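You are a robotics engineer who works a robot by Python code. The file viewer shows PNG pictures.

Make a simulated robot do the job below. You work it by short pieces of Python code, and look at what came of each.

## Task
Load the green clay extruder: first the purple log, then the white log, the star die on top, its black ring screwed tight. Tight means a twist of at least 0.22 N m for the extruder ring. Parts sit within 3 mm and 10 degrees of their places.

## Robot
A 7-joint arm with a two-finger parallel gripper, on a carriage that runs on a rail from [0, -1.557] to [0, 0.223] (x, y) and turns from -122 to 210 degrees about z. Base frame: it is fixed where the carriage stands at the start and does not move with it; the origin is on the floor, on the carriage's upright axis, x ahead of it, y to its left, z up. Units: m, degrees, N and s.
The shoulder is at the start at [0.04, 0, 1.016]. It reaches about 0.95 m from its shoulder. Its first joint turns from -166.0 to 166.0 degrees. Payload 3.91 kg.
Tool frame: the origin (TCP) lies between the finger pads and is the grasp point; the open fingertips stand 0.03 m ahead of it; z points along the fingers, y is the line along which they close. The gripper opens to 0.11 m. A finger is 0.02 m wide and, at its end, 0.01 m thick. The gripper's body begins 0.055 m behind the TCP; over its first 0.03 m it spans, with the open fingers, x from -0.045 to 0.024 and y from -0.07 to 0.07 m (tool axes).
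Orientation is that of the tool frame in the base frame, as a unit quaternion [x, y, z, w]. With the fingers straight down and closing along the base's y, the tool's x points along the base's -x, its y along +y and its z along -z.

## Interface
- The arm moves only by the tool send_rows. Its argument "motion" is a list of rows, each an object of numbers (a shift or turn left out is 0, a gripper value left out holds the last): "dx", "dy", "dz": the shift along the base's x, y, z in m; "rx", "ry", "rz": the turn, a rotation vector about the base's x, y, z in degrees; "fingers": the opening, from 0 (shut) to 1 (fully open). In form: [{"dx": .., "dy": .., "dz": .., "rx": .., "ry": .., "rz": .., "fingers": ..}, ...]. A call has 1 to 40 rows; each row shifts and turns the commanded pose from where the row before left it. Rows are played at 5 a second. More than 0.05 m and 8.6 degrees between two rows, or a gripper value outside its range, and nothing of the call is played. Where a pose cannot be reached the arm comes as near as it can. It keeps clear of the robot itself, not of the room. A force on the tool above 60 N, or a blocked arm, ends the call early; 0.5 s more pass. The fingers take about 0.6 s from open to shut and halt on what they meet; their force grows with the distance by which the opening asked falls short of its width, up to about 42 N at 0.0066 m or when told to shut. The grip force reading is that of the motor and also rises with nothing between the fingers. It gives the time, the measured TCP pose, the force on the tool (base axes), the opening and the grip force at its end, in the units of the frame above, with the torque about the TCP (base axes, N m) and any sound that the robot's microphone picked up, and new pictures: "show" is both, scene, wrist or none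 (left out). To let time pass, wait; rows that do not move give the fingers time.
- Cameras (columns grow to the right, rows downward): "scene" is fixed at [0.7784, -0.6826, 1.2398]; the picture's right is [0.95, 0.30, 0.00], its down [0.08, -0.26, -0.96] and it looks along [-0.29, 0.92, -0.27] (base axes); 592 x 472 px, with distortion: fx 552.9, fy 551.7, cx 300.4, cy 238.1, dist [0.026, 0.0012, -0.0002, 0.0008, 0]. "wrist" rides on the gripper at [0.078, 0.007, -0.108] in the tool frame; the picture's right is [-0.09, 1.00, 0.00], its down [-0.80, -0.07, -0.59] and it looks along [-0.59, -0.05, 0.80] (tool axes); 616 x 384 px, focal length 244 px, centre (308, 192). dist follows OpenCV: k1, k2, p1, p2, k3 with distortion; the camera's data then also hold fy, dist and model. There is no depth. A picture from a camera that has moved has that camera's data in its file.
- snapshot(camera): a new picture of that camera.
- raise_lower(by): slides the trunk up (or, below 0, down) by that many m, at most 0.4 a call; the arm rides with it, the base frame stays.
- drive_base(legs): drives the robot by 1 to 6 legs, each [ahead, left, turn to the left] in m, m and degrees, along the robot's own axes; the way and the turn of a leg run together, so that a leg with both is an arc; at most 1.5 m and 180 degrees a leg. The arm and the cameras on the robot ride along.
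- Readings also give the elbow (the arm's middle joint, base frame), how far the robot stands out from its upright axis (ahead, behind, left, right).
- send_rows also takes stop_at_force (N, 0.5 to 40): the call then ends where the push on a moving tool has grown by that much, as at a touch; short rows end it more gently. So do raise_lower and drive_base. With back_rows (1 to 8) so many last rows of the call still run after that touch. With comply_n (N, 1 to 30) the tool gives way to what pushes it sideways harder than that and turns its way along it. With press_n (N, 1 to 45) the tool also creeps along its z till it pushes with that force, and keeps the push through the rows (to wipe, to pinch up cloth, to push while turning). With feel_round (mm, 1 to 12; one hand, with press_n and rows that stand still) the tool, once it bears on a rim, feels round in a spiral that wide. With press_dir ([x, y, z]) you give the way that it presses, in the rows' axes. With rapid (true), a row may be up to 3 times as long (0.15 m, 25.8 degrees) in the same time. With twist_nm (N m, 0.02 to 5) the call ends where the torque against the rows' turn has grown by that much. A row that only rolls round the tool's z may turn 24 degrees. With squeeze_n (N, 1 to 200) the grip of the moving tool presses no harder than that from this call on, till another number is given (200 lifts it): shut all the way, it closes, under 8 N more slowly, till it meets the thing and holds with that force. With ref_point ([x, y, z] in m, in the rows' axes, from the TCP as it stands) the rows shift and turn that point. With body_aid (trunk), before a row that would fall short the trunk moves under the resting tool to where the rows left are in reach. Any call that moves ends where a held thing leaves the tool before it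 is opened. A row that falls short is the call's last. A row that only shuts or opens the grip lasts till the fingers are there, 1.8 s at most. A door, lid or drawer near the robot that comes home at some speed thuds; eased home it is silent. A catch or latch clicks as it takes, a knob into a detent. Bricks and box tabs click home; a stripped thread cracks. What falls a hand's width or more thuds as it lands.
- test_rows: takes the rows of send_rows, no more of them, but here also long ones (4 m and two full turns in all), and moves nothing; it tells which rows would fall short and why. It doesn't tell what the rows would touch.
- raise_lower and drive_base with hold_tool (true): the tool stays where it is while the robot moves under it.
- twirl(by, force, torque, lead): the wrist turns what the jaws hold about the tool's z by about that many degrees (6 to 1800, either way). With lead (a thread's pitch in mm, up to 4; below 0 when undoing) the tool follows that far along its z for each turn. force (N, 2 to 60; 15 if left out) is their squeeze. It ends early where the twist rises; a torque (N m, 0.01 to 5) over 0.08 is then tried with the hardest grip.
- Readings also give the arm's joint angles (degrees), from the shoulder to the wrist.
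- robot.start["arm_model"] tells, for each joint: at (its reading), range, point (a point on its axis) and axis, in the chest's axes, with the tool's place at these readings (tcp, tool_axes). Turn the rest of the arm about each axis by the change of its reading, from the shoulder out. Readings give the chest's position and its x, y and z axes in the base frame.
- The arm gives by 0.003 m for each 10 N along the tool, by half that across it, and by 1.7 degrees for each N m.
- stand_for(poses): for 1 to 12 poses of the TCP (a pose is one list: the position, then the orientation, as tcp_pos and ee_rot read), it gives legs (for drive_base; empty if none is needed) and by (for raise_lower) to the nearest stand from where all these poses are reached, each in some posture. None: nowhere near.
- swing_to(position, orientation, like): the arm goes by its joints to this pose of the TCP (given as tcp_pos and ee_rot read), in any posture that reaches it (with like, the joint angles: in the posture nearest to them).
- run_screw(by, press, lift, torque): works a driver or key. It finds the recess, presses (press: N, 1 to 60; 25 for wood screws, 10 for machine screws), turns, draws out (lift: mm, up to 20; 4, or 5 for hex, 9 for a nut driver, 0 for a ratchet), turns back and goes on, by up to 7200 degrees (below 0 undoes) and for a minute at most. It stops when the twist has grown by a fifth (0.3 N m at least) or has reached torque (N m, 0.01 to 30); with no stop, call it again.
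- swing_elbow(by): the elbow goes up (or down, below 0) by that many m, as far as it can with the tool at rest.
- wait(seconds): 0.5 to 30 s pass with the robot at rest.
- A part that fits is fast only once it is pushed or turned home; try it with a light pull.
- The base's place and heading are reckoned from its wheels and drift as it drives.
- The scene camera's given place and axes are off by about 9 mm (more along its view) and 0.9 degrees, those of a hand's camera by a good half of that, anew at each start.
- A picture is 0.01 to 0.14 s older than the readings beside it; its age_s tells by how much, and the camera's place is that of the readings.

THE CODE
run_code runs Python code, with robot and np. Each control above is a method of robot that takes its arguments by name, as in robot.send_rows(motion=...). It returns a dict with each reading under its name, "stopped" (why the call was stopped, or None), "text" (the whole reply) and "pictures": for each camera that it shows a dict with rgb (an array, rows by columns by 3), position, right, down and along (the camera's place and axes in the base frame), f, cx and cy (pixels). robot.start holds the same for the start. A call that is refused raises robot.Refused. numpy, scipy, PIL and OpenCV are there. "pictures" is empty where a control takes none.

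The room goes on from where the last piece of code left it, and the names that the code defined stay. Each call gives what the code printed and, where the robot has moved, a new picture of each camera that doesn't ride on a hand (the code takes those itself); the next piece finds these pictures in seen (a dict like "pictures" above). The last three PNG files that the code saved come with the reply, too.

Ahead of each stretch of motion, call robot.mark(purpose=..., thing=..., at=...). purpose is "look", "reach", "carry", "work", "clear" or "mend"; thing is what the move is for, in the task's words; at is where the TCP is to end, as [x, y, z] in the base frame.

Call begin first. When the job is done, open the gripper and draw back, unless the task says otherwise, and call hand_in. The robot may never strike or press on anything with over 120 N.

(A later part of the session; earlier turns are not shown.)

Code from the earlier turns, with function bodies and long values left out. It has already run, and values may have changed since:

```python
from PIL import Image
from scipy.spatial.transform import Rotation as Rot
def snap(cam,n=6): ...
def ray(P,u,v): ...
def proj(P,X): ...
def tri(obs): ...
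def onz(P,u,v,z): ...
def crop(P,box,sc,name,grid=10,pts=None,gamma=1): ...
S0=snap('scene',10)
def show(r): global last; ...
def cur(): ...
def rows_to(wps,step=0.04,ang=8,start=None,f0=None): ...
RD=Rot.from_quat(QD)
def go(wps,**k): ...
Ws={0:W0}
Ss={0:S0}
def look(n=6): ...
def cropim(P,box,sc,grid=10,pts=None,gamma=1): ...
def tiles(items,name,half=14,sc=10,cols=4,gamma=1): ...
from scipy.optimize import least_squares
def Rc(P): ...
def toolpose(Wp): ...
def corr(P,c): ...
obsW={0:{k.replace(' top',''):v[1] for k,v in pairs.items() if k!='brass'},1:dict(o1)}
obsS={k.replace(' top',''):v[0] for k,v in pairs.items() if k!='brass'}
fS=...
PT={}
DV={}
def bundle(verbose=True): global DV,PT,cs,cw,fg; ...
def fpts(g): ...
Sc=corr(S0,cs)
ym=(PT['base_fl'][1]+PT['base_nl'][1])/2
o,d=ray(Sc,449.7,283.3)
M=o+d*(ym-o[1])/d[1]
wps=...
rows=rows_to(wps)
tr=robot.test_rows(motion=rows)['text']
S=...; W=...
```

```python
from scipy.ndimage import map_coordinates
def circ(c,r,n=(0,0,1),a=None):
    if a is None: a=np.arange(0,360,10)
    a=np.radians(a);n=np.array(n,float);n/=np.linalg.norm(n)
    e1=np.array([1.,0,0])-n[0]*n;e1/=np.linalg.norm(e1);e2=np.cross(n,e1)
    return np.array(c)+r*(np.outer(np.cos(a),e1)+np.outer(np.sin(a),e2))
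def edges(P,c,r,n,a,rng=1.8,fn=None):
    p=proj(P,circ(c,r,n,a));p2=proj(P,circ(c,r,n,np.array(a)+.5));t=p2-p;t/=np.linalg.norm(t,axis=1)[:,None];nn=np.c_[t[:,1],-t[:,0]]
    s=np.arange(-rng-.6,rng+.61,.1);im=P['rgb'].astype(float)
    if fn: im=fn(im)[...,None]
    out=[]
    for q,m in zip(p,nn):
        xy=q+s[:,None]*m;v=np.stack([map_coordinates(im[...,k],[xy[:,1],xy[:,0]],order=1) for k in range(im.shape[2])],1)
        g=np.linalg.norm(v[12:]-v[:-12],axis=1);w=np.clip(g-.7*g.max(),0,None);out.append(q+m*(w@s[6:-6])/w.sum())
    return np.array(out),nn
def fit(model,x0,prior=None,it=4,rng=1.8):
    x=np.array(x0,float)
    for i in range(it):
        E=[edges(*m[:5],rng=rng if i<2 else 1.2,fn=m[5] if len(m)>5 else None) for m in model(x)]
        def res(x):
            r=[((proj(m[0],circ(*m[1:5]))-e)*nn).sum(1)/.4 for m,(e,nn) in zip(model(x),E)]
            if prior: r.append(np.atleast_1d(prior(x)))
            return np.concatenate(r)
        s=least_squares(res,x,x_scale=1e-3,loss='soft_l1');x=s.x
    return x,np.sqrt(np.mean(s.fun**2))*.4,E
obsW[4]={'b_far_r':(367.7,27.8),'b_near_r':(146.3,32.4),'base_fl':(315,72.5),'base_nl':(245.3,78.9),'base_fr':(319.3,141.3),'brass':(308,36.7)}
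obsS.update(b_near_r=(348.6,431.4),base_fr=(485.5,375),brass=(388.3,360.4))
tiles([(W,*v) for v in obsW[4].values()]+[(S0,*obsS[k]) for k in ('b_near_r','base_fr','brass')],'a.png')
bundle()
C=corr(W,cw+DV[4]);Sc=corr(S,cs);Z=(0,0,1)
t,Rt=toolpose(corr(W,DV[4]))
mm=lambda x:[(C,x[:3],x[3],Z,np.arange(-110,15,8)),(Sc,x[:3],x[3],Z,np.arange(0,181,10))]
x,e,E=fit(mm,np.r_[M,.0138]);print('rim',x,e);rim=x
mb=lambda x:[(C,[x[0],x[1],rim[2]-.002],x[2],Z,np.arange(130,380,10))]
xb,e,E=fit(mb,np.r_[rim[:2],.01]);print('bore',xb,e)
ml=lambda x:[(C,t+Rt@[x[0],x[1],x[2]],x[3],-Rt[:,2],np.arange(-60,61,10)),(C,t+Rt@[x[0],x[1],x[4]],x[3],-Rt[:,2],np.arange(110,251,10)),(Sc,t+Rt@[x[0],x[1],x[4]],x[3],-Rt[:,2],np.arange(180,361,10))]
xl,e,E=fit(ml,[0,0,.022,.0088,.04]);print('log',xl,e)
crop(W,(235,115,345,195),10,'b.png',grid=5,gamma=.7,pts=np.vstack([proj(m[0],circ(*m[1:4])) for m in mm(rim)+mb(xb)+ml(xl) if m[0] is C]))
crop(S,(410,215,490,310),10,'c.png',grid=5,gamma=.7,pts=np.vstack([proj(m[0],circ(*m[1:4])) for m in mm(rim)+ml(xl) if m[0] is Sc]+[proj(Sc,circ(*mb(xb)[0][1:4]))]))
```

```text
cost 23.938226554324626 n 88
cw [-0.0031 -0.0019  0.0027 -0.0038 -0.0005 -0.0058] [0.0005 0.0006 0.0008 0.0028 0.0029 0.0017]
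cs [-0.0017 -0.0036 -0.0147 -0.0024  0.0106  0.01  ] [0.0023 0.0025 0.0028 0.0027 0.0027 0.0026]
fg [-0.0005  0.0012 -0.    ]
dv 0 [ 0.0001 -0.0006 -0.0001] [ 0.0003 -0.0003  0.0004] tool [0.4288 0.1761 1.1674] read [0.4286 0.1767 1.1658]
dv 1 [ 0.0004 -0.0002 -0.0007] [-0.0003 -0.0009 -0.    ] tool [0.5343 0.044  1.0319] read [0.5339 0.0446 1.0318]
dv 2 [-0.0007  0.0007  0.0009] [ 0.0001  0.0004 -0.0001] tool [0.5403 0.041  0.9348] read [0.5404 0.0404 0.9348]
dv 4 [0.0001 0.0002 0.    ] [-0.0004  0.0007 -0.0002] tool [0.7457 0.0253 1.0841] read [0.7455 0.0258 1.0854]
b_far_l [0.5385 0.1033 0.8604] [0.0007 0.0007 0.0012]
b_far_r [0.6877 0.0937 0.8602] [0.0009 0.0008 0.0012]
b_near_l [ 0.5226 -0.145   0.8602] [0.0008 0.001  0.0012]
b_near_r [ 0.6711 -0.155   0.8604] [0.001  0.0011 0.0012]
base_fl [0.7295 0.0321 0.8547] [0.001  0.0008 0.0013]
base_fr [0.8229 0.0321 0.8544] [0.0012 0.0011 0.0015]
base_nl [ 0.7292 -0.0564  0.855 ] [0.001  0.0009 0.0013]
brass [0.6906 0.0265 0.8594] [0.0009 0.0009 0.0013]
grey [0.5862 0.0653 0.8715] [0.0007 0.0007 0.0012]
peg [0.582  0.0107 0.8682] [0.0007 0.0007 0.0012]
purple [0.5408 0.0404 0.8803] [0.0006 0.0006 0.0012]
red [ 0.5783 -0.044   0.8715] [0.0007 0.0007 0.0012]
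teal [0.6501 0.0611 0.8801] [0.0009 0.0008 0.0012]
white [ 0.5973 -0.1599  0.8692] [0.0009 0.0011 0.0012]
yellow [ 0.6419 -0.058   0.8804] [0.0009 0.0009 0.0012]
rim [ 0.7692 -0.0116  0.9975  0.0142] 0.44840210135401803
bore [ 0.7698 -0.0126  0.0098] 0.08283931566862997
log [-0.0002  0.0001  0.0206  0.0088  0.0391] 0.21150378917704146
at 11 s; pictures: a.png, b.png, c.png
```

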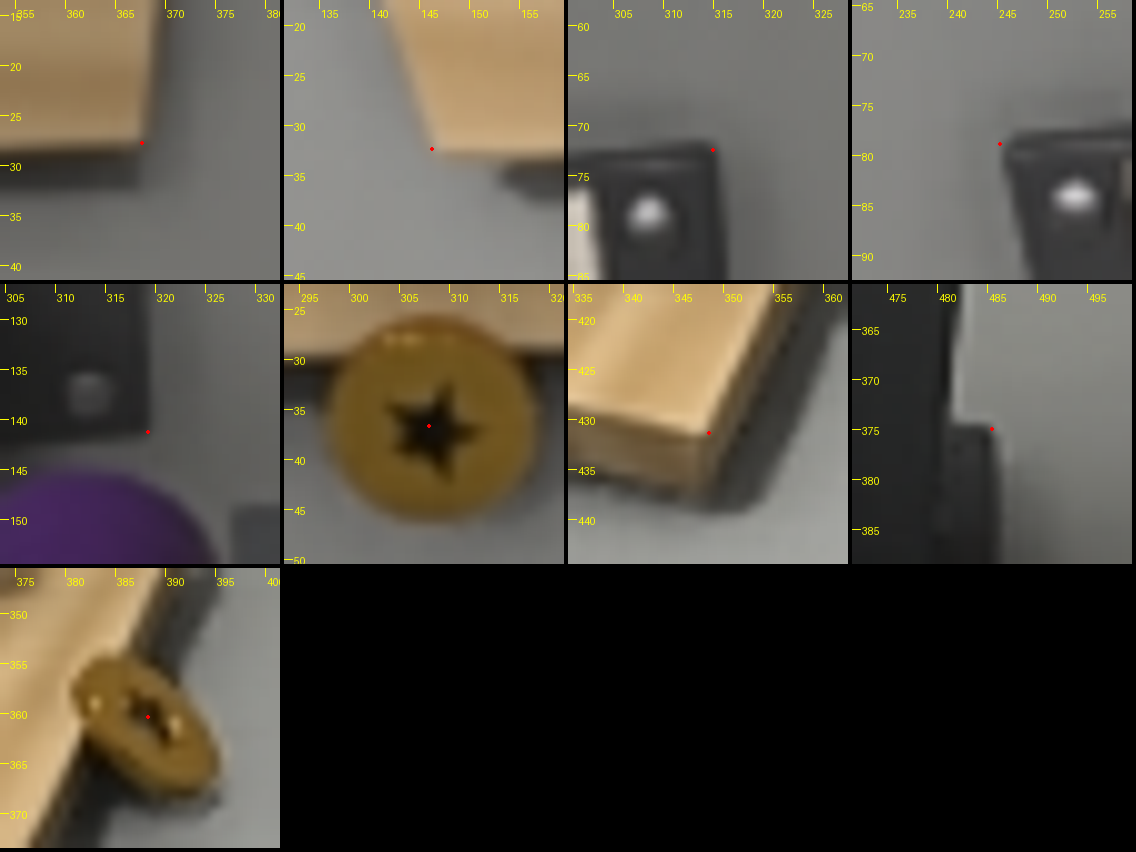

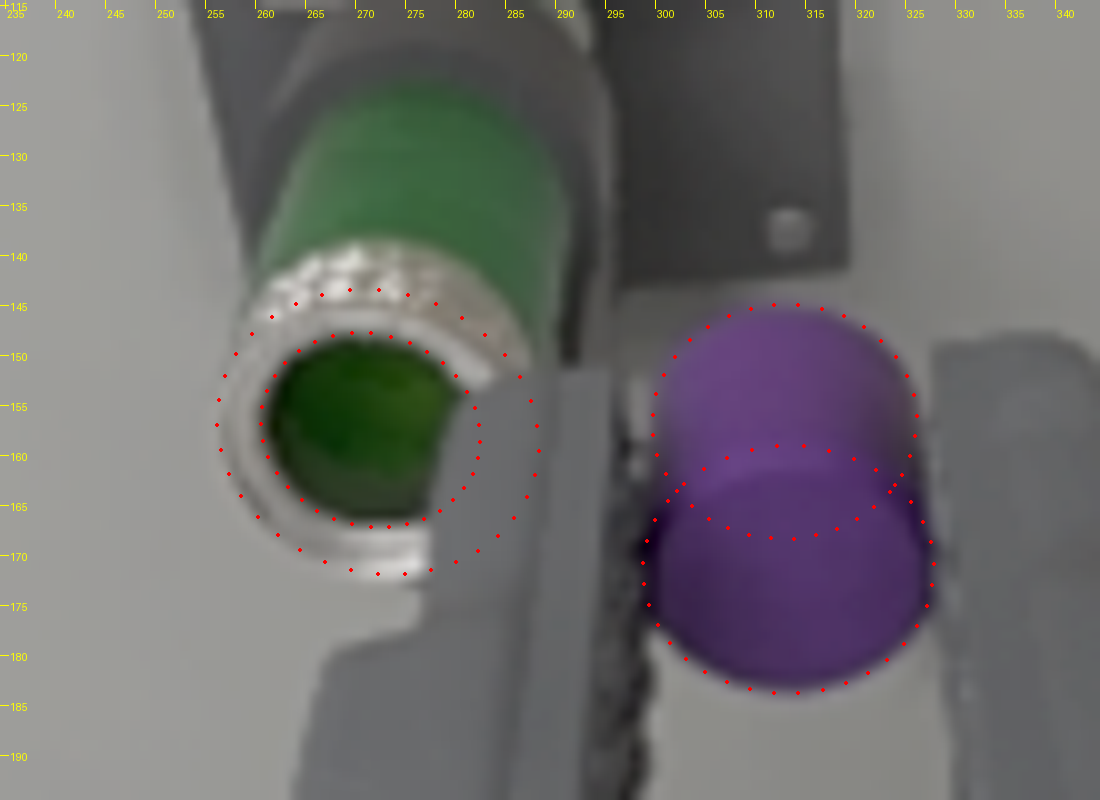

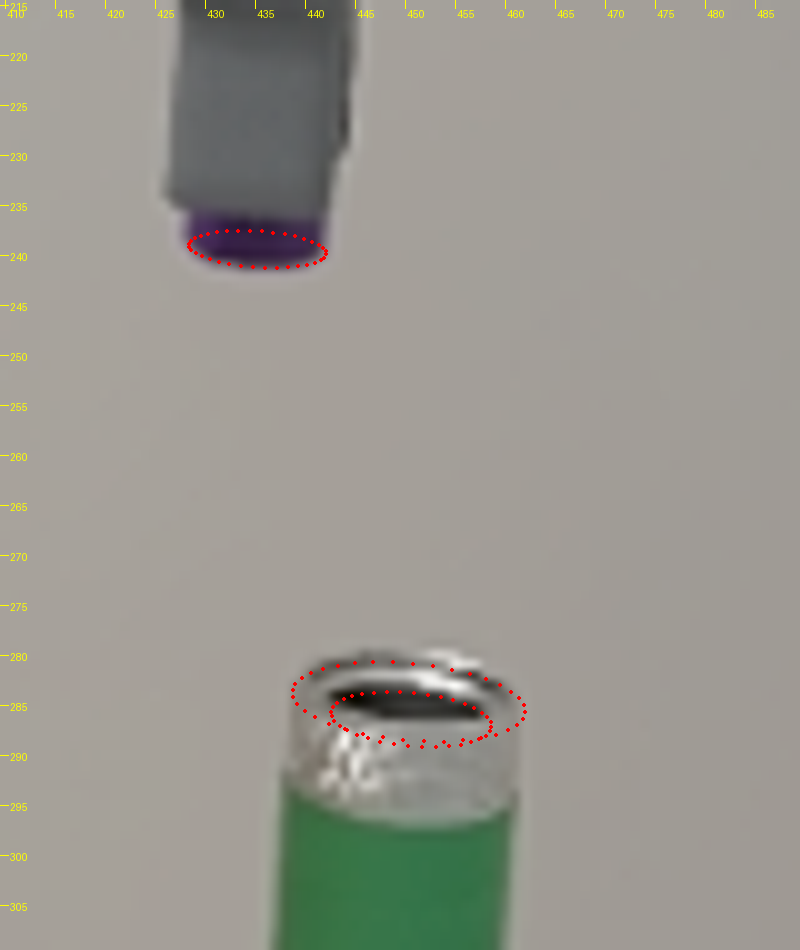

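```python
M=np.array([0.7691,-0.0124,0.999])
def est():
    W=Ws[max(Ws)];t,Rt=toolpose(W);return (t+W['tcp'])/2,Rot.concatenate([Rot.from_matrix(Rt),Rot.from_quat(W['q'])]).mean()
st=est();print(st[0],(st[1]*RD.inv()).as_rotvec(degrees=True))
rows=rows_to([dict(p=[0.766,-0.008,1.06],R=RD,step=.02),dict(p=[M[0],M[1],1.046],step=.008)],start=st)+[dict(dz=0)]
show(robot.send_rows(motion=rows))
W,S=look();C=corr(W,cw);Sc=corr(S,cs);t,Rt=toolpose(W);print(t,(Rot.from_matrix(Rt)*RD.inv()).as_rotvec(degrees=True))
cs_=[circ(M,.0142),circ(M-[0,0,.0025],.0098),circ(t+Rt@[xl[0],xl[1],xl[4]],xl[3])]
crop(W,(275,110,355,195),10,'b.png',grid=5,gamma=.7,pts=proj(C,np.vstack(cs_)))
crop(S,(420,245,480,310),14,'c.png',grid=5,gamma=.7,pts=proj(Sc,np.vstack(cs_)))
```

```text
[0.7455 0.0254 1.0848] [ 0.1234  0.3872 -0.0015]
{'stopped': None, 't': 12.5, 'tcp_pos': [0.7697, -0.0107, 1.0464], 'ee_rot': [0.001, 1.0, -0.001, 0.003], 'wrist_force': [0.3, -0.7, -0.1], 'ft_torque': [-0.01, -0.01, -0.01], 'gripper_width': 0.0174, 'grasp_force': 10.0, 'joint angles': [-1.2, 68.1, -9.0, 26.5, 8.2, 85.3, -2.7]}
["joints allow a turn about the tool's z of: [180.0, -170.0]"]
view 5 cam off [ 0.0773  0.0061 -0.1063]
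[ 0.7703 -0.0119  1.0446] [-0.2261 -0.2879 -0.1678]
at 12 s; pictures: scene, b.png, c.png
```

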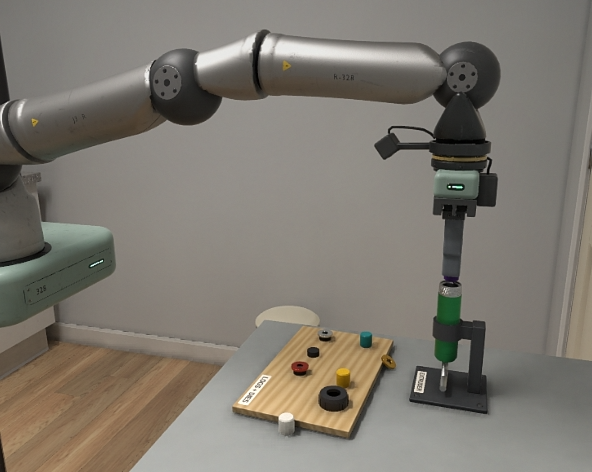

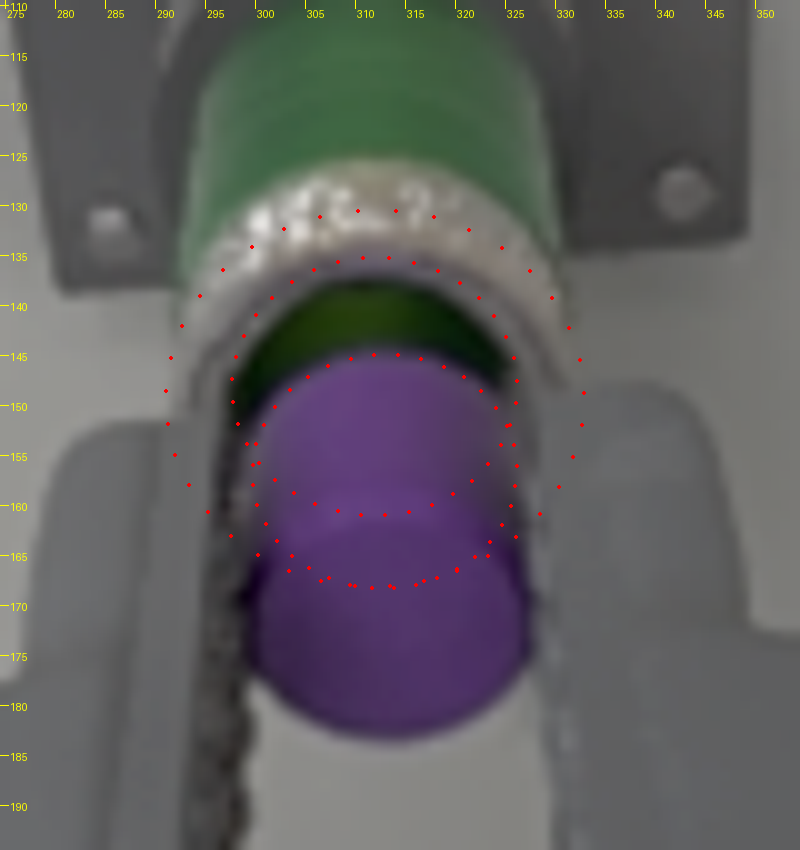

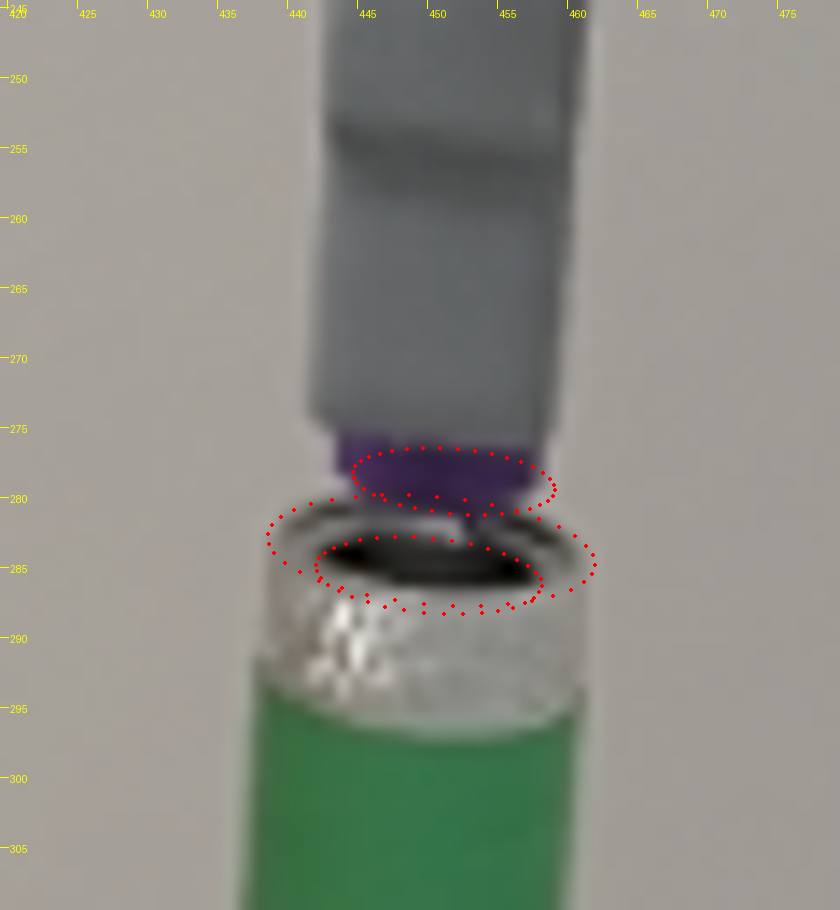

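```python
xb2,e,E=fit(lambda x:[(C,[x[0],x[1],M[2]-.0025],.0098,Z,np.arange(100,265,8))],M[:2]+[.001,0]);print(xb2,e)
lb=t+Rt@[xl[0],xl[1],xl[4]];print('log bottom',lb,'err',xb2-lb[:2])
CMD=[np.array([0.7695,-0.012,1.0446]),Rot.from_rotvec([-0.12,-0.28,0.0],degrees=True)*RD]
def send(rows,**k):
    r=show(robot.send_rows(motion=rows,**k))
    if r['stopped'] is None and 'press_n' not in k and 'comply_n' not in k:
        for w in rows:
            CMD[0]=CMD[0]+[w.get(a,0) for a in('dx','dy','dz')];CMD[1]=Rot.from_rotvec([w.get(a,0) for a in('rx','ry','rz')],degrees=True)*CMD[1]
    else: CMD[0],CMD[1]=cur()
    return r
def path(wps,**k): return rows_to(wps,start=tuple(CMD),**k)
d=np.clip(xb2-lb[:2],-.001,.001)
tgt=[CMD[0][0]+d[0],CMD[0][1]+d[1],1.031];print(tgt)
robot.mark(purpose='carry',thing='purple log',at=[float(a) for a in tgt])
send(path([dict(p=[tgt[0],tgt[1],1.041],R=RD),dict(p=tgt,step=.003)]),stop_at_force=4)
W,S=look();C=corr(W,cw);Sc=corr(S,cs);t,Rt=toolpose(W);print(t)
crop(W,(275,110,355,195),10,'b.png',grid=5,gamma=.7)
crop(S,(420,245,480,310),14,'c.png',grid=5,gamma=.7)
```

```text
[ 0.7704 -0.0124] 0.32154037313977074
log bottom [ 0.7707 -0.0119  1.0055] err [-0.0003 -0.0005]
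[np.float64(0.7692258852911626), np.float64(-0.012524793761472305), 1.031]
{'stopped': None, 't': 14.0, 'tcp_pos': [0.7693, -0.011, 1.0328], 'ee_rot': [0.0, 1.0, 0.0, 0.0], 'wrist_force': [-0.9, -0.6, -0.2], 'ft_torque': [-0.02, 0.02, 0.0], 'gripper_width': 0.0174, 'grasp_force': 10.6, 'joint angles': [-1.2, 68.6, -8.8, 27.7, 8.2, 84.0, -2.9]}
["joints allow a turn about the tool's z of: [180.0, -170.0]"]
view 6 cam off [ 0.078   0.0069 -0.1079]
[ 0.7693 -0.0113  1.0327]
at 14 s; pictures: scene, b.png, c.png
```

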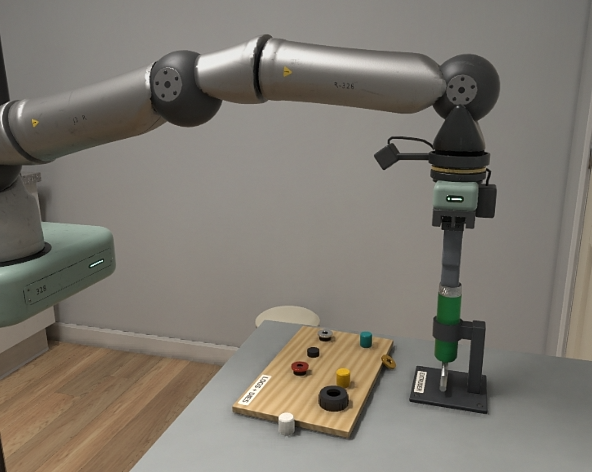

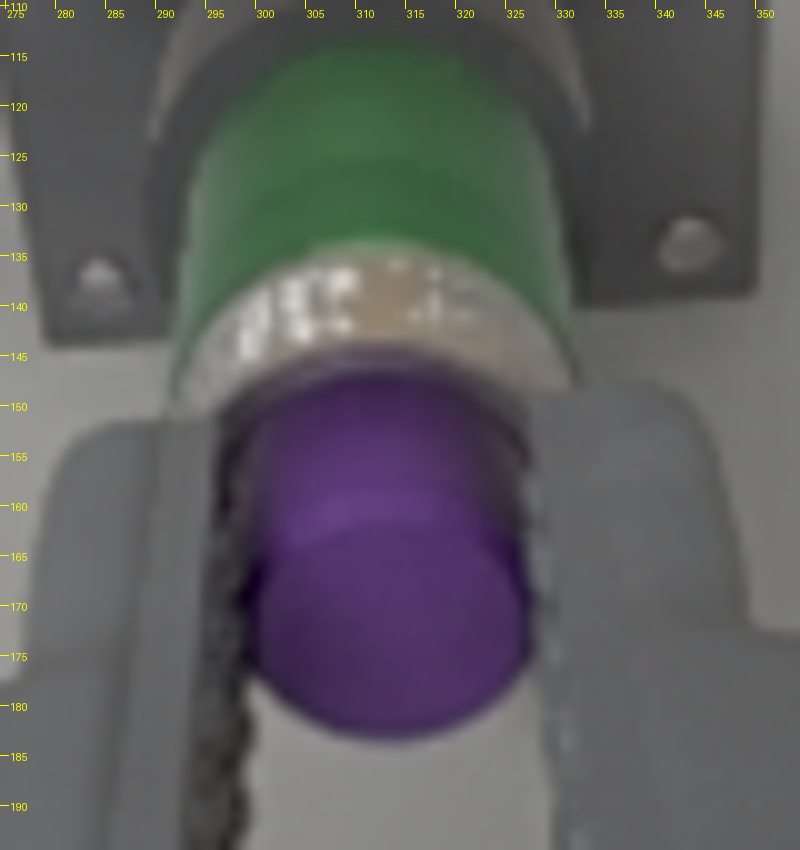

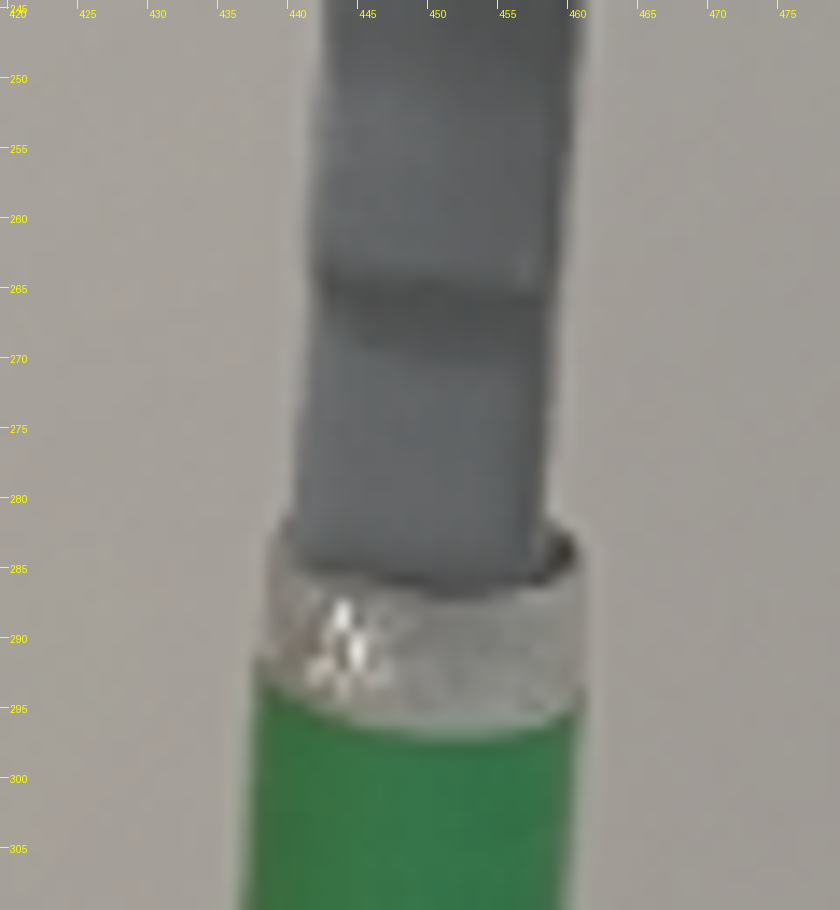

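```python
LOGP=CMD[0].copy()
robot.mark(purpose='clear',thing='purple log',at=[0.765,-0.013,1.06])
send([dict(fingers=0.36)]+path([dict(p=[0.765,-0.013,1.06],step=.015)]))
W,S=look();C=corr(W,cw);Sc=corr(S,cs);t,Rt=toolpose(W);print(t)
crop(W,(275,105,355,185),11,'b.png',grid=5,gamma=.6)
```

```text
{'stopped': None, 't': 15.3, 'tcp_pos': [0.7661, -0.0121, 1.0619], 'ee_rot': [0.0, 1.0, 0.0, 0.0], 'wrist_force': [0.0, 0.2, 0.2], 'ft_torque': [-0.03, -0.02, 0.0], 'gripper_width': 0.0393, 'grasp_force': 0.0, 'joint angles': [-1.1, 66.5, -8.8, 27.1, 8.1, 86.6, -2.9]}
["joints allow a turn about the tool's z of: [180.0, -170.0]"]
view 7 cam off [ 0.079   0.0054 -0.1074]
[ 0.765  -0.0137  1.0612]
at 15 s; pictures: scene, b.png
```

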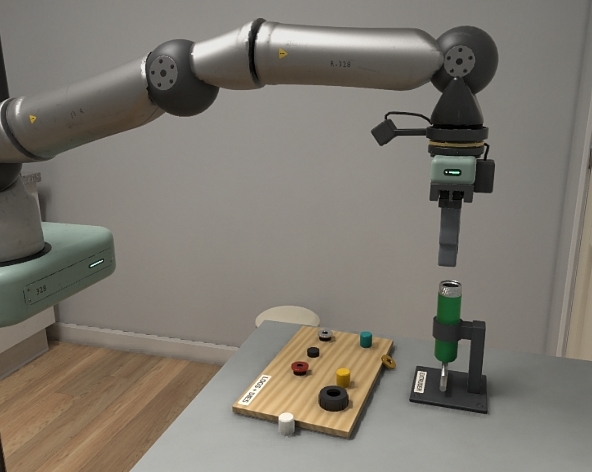

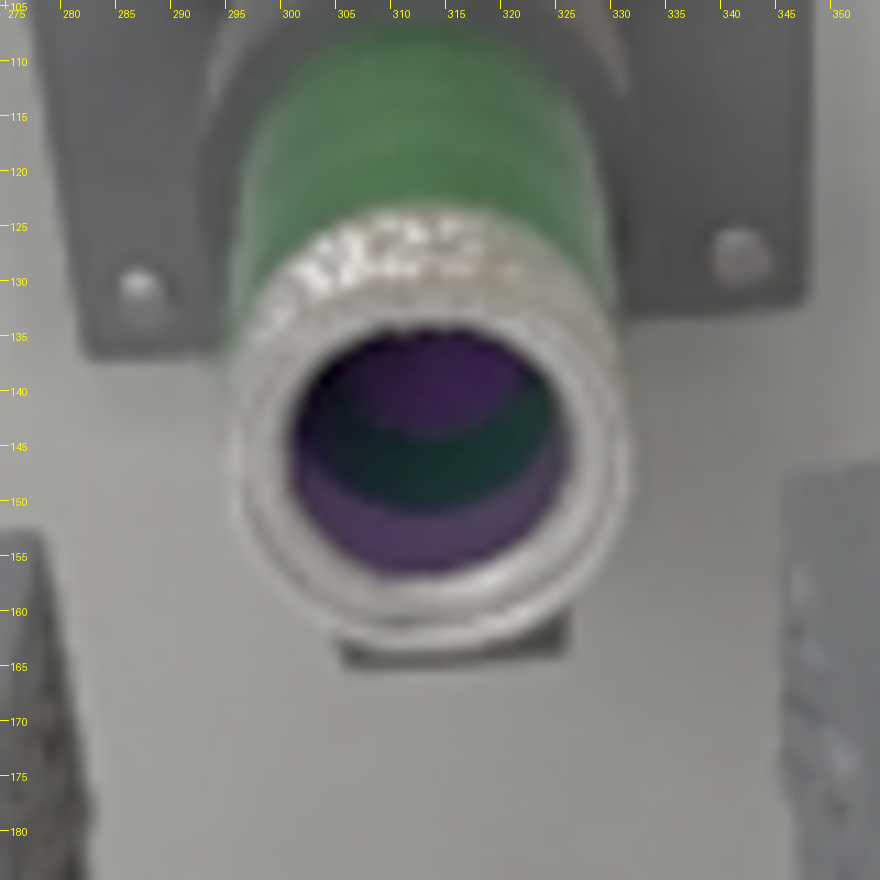

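```python
robot.mark(purpose='reach',thing='white log',at=[0.5973,-0.160,0.892])
send(path([dict(p=[0.70,-0.075,1.04]),dict(p=[0.61,-0.15,0.96]),dict(p=[0.5973,-0.160,0.92],step=.02)])+[dict(dz=0)])
W,S=look();C=corr(W,cw);Sc=corr(S,cs);t,Rt=toolpose(W);print(t)
print({k:proj(C,X) for k,X in PT.items()})
crop(W,(240,90,480,260),5,'a.png',grid=10,pts=[proj(C,X) for X in PT.values()])
crop(W,(275,115,355,195),11,'b.png',grid=5,pts=proj(C,circ(PT['white'],.0088)))
crop(S,(255,370,330,445),10,'c.png',grid=5,gamma=.7,pts=[proj(Sc,t+Rt@p) for p in fpts(.0393)])
```

```text
{'stopped': None, 't': 17.6, 'tcp_pos': [0.5969, -0.1603, 0.9207], 'ee_rot': [0.0, 1.0, 0.0, 0.0], 'wrist_force': [-0.4, -0.7, -0.4], 'ft_torque': [-0.03, 0.01, 0.01], 'gripper_width': 0.0393, 'grasp_force': 0.0, 'joint angles': [9.5, 48.1, -9.5, 89.3, 10.3, 43.5, -23.4]}
["joints allow a turn about the tool's z of: [230.0, -190.0]"]
view 8 cam off [ 0.0778  0.0078 -0.1074]
[ 0.5969 -0.1594  0.92  ]
{'b_far_l': array([797.0944,   5.4194]), 'b_far_r': array([601.0225, 214.978 ]), 'b_near_l': array([328.8682,  16.4439]), 'b_near_r': array([323.1307, 217.9521]), 'base_fl': array([507.0163, 245.1785]), 'base_fr': array([477.1408, 294.7143]), 'base_nl': array([419.5275, 249.7472]), 'brass': array([520.9876, 221.09  ]), 'grey': array([673.288 , 108.0672]), 'peg': array([579.3213, 106.9566]), 'purple': array([714.9817,  24.3898]), 'red': array([495.0261, 109.903 ]), 'teal': array([612.0934, 198.0787]), 'white': array([311.848 , 149.3861]), 'yellow': array([451.5797, 199.7594])}
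at 18 s; pictures: scene, a.png, b.png, c.png
```

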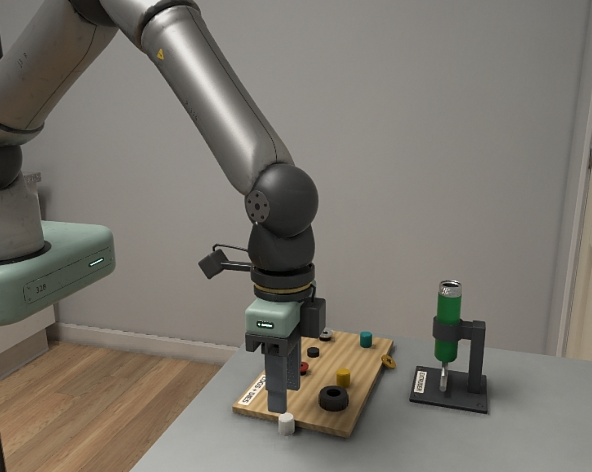

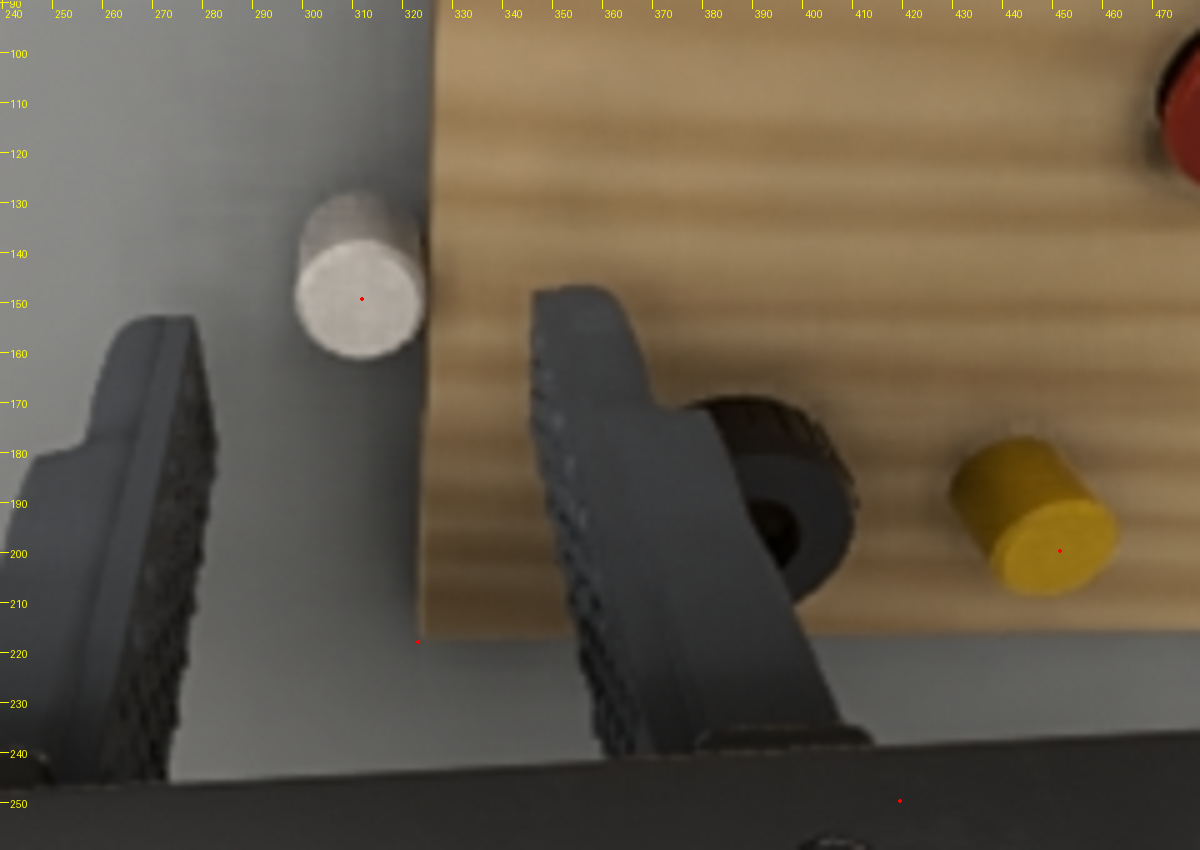

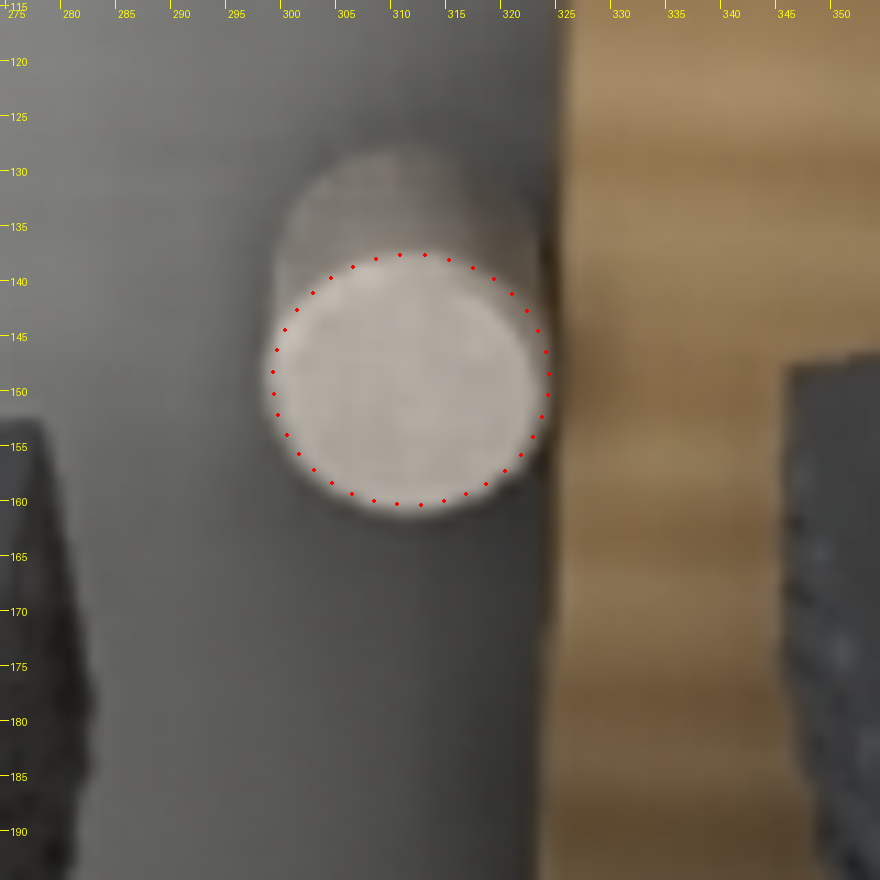

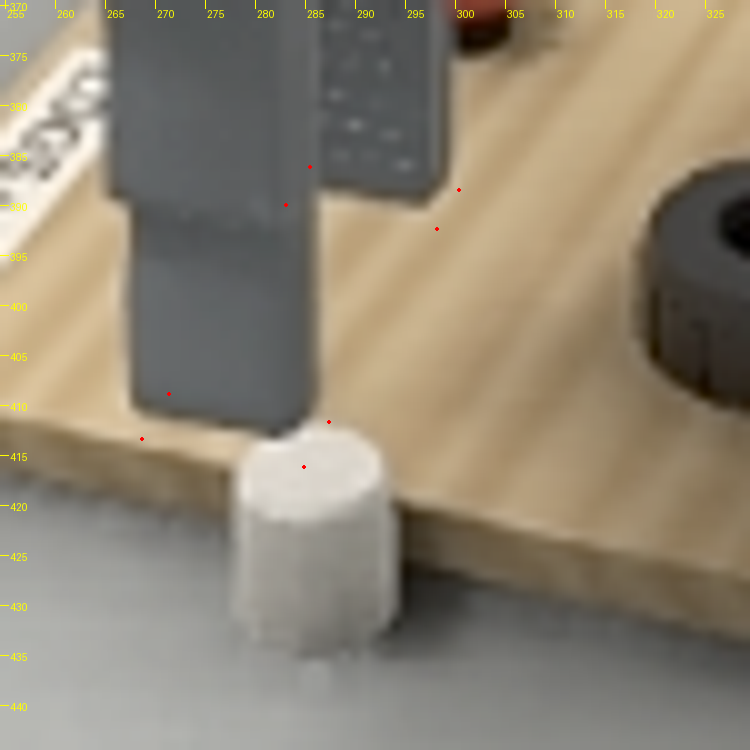

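```python
fS[8]={'Rm':(297.2,390.3)}
obsW[8]={'white':(311.6,149.6),'b_near_r':(323.3,217.4),'yellow':(450.2,199.0),'red':(494,109.9)}
tiles([(W,*v) for v in obsW[8].values()]+[(W,419.5,249.7)],'a.png',half=18,sc=8)
del obsW[8]['red']
bundle()
```

```text
cost 26.238065040052252 n 96
cw [-0.0033 -0.002   0.0028 -0.0044  0.0007 -0.0057] [0.0004 0.0006 0.0008 0.0026 0.0024 0.0016]
cs [-0.0007 -0.0026 -0.0164 -0.0018  0.0097  0.0092] [0.0022 0.0023 0.0023 0.0025 0.0025 0.0024]
fg [-0.0005  0.0012 -0.0001]
dv 0 [ 0.     -0.0006 -0.0002] [ 0.0005 -0.0003  0.0004] tool [0.4286 0.1762 1.1673] read [0.4286 0.1767 1.1658]
dv 1 [ 0.0005 -0.0002 -0.001 ] [-0.0001 -0.0009 -0.0002] tool [0.5344 0.044  1.0315] read [0.5339 0.0446 1.0318]
dv 2 [-0.0006  0.0008  0.0004] [ 0.0002  0.0005 -0.0003] tool [0.5405 0.0411 0.9343] read [0.5404 0.0404 0.9348]
dv 4 [ 0.0004  0.0002 -0.0001] [-0.0008  0.001  -0.0002] tool [0.746  0.0253 1.084 ] read [0.7455 0.0258 1.0854]
dv 8 [-0.0004 -0.0001  0.0008] [-0.0001 -0.0001  0.0004] tool [ 0.5965 -0.1595  0.9208] read [ 0.5969 -0.1603  0.9207]
b_far_l [0.5388 0.1035 0.8595] [0.0006 0.0006 0.0011]
b_far_r [0.6883 0.094  0.8593] [0.0008 0.0007 0.0011]
b_near_l [ 0.5231 -0.1452  0.8592] [0.0006 0.0007 0.0011]
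b_near_r [ 0.6719 -0.155   0.8594] [0.0008 0.0007 0.0011]
base_fl [0.7303 0.0323 0.8539] [0.0008 0.0007 0.0012]
base_fr [0.8239 0.0325 0.8536] [0.0011 0.0009 0.0013]
base_nl [ 0.7301 -0.0564  0.8541] [0.0008 0.0007 0.0011]
brass [0.6913 0.0268 0.8585] [0.0008 0.0007 0.0012]
grey [0.5866 0.0655 0.8707] [0.0006 0.0006 0.001 ]
peg [0.5825 0.0108 0.8673] [0.0006 0.0006 0.0011]
purple [0.5412 0.0405 0.8794] [0.0006 0.0005 0.001 ]
red [ 0.5788 -0.044   0.8706] [0.0006 0.0006 0.001 ]
teal [0.6507 0.0613 0.8793] [0.0008 0.0007 0.001 ]
white [ 0.598  -0.1602  0.8681] [0.0007 0.0006 0.0011]
yellow [ 0.6424 -0.058   0.8794] [0.0007 0.0006 0.001 ]
at 18 s; pictures: a.png
```

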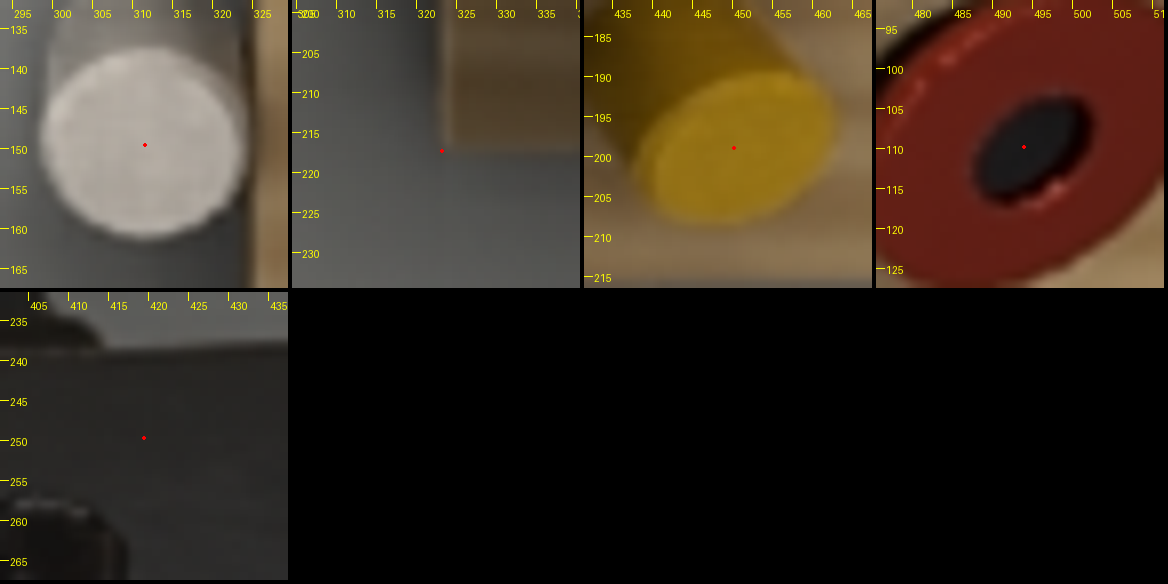

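```python
robot.mark(purpose='reach',thing='white log',at=[0.5984,-0.1608,0.8903])
r=send(path([dict(p=[0.5984,-0.1608,0.8903],step=.006)]),stop_at_force=4)
if r['stopped'] is None:
    send([dict(fingers=0)],squeeze_n=8)
W,S=look();C=corr(W,cw);Sc=corr(S,cs);t,Rt=toolpose(W);print(t)
crop(W,(275,125,355,205),11,'b.png',grid=5,pts=proj(C,np.vstack([circ(t+Rt@[0,0,z],.0088) for z in (.023,.0415)])))
crop(S,(255,380,330,445),10,'c.png',grid=5,gamma=.7)
```

```text
{'stopped': None, 't': 19.1, 'tcp_pos': [0.5969, -0.161, 0.892], 'ee_rot': [0.0, 1.0, 0.0, 0.0], 'wrist_force': [-0.3, 0.4, 0.0], 'ft_torque': [-0.02, 0.02, -0.01], 'gripper_width': 0.0393, 'grasp_force': 0.2, 'joint angles': [9.9, 51.1, -8.9, 88.9, 10.7, 40.8, -23.7]}
["joints allow a turn about the tool's z of: [230.0, -190.0]"]
{'stopped': None, 't': 21.1, 'tcp_pos': [0.597, -0.161, 0.892], 'ee_rot': [0.0, 1.0, 0.0, 0.001], 'wrist_force': [-0.6, 0.7, 0.5], 'ft_torque': [0.0, -0.02, -0.05], 'gripper_width': 0.0176, 'grasp_force': 8.4, 'joint angles': [10.0, 51.1, -8.9, 88.9, 10.7, 40.7, -23.7]}
['mean force: [0.04, -0.06, -0.03]', "joints allow a turn about the tool's z of: [230.0, -190.0]"]
view 9 cam off [ 0.078   0.0068 -0.1081]
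[ 0.5968 -0.1612  0.8919]
at 21 s; pictures: scene, b.png, c.png
```

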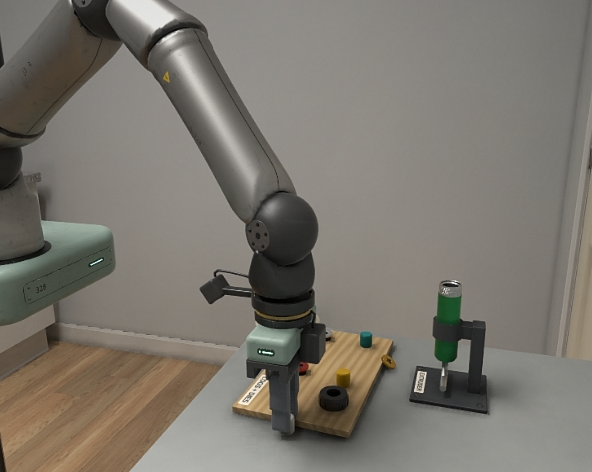

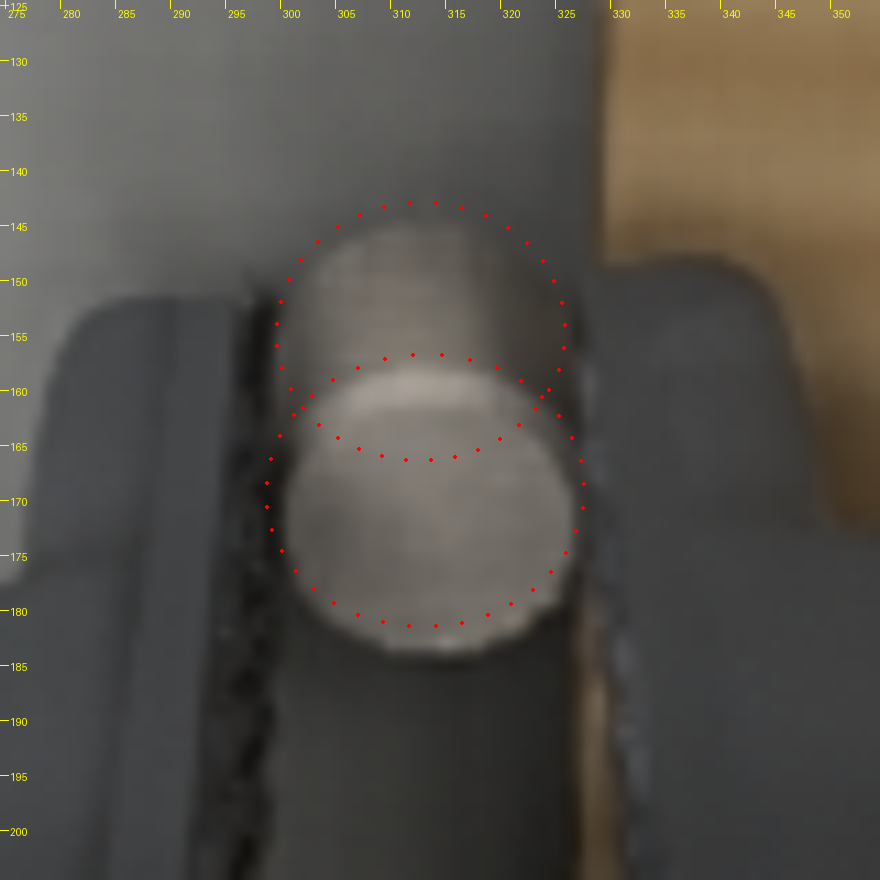

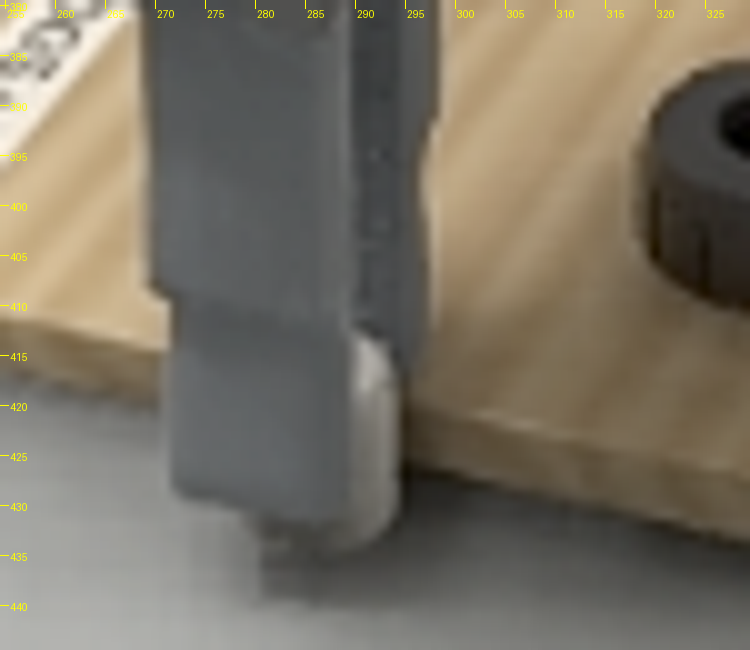

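```python
robot.mark(purpose='carry',thing='white log',at=[0.7685,-0.0125,1.031])
send(path([dict(p=[0.5984,-0.1612,0.92],step=.015),dict(p=[0.63,-0.135,1.0]),dict(p=[0.70,-0.07,1.062]),dict(p=[0.762,-0.018,1.062],step=.03),dict(p=[0.7685,-0.0125,1.047],step=.007)])+[dict(dz=0)])
W,S=look();C=corr(W,cw);Sc=corr(S,cs);t,Rt=toolpose(W);print(t)
def side(name,*ims):
    out=Image.new('RGB',(sum(i.width+4 for i in ims),max(i.height for i in ims)));x=0
    for i in ims: out.paste(i,(x,0));x+=i.width+4
    out.save(name)
side('b.png',*[cropim(P,(285,115,340,190),11,grid=5,gamma=.8) for P in (Ws[5],W)])
side('c.png',*[cropim(P,(430,260,470,300),15,grid=5,gamma=1) for P in (Ss[5],S)])
```

```text
{'stopped': None, 't': 24.4, 'tcp_pos': [0.7674, -0.0118, 1.0478], 'ee_rot': [0.0, 1.0, 0.0, 0.0], 'wrist_force': [-0.2, -0.1, 0.1], 'ft_torque': [-0.02, 0.0, 0.0], 'gripper_width': 0.0176, 'grasp_force': 8.8, 'joint angles': [-1.1, 68.1, -9.1, 26.4, 8.5, 85.7, -2.9]}
["joints allow a turn about the tool's z of: [180.0, -170.0]"]
view 10 cam off [ 0.0768  0.0065 -0.1091]
[ 0.7685 -0.0122  1.0489]
at 24 s; pictures: scene, b.png, c.png
```

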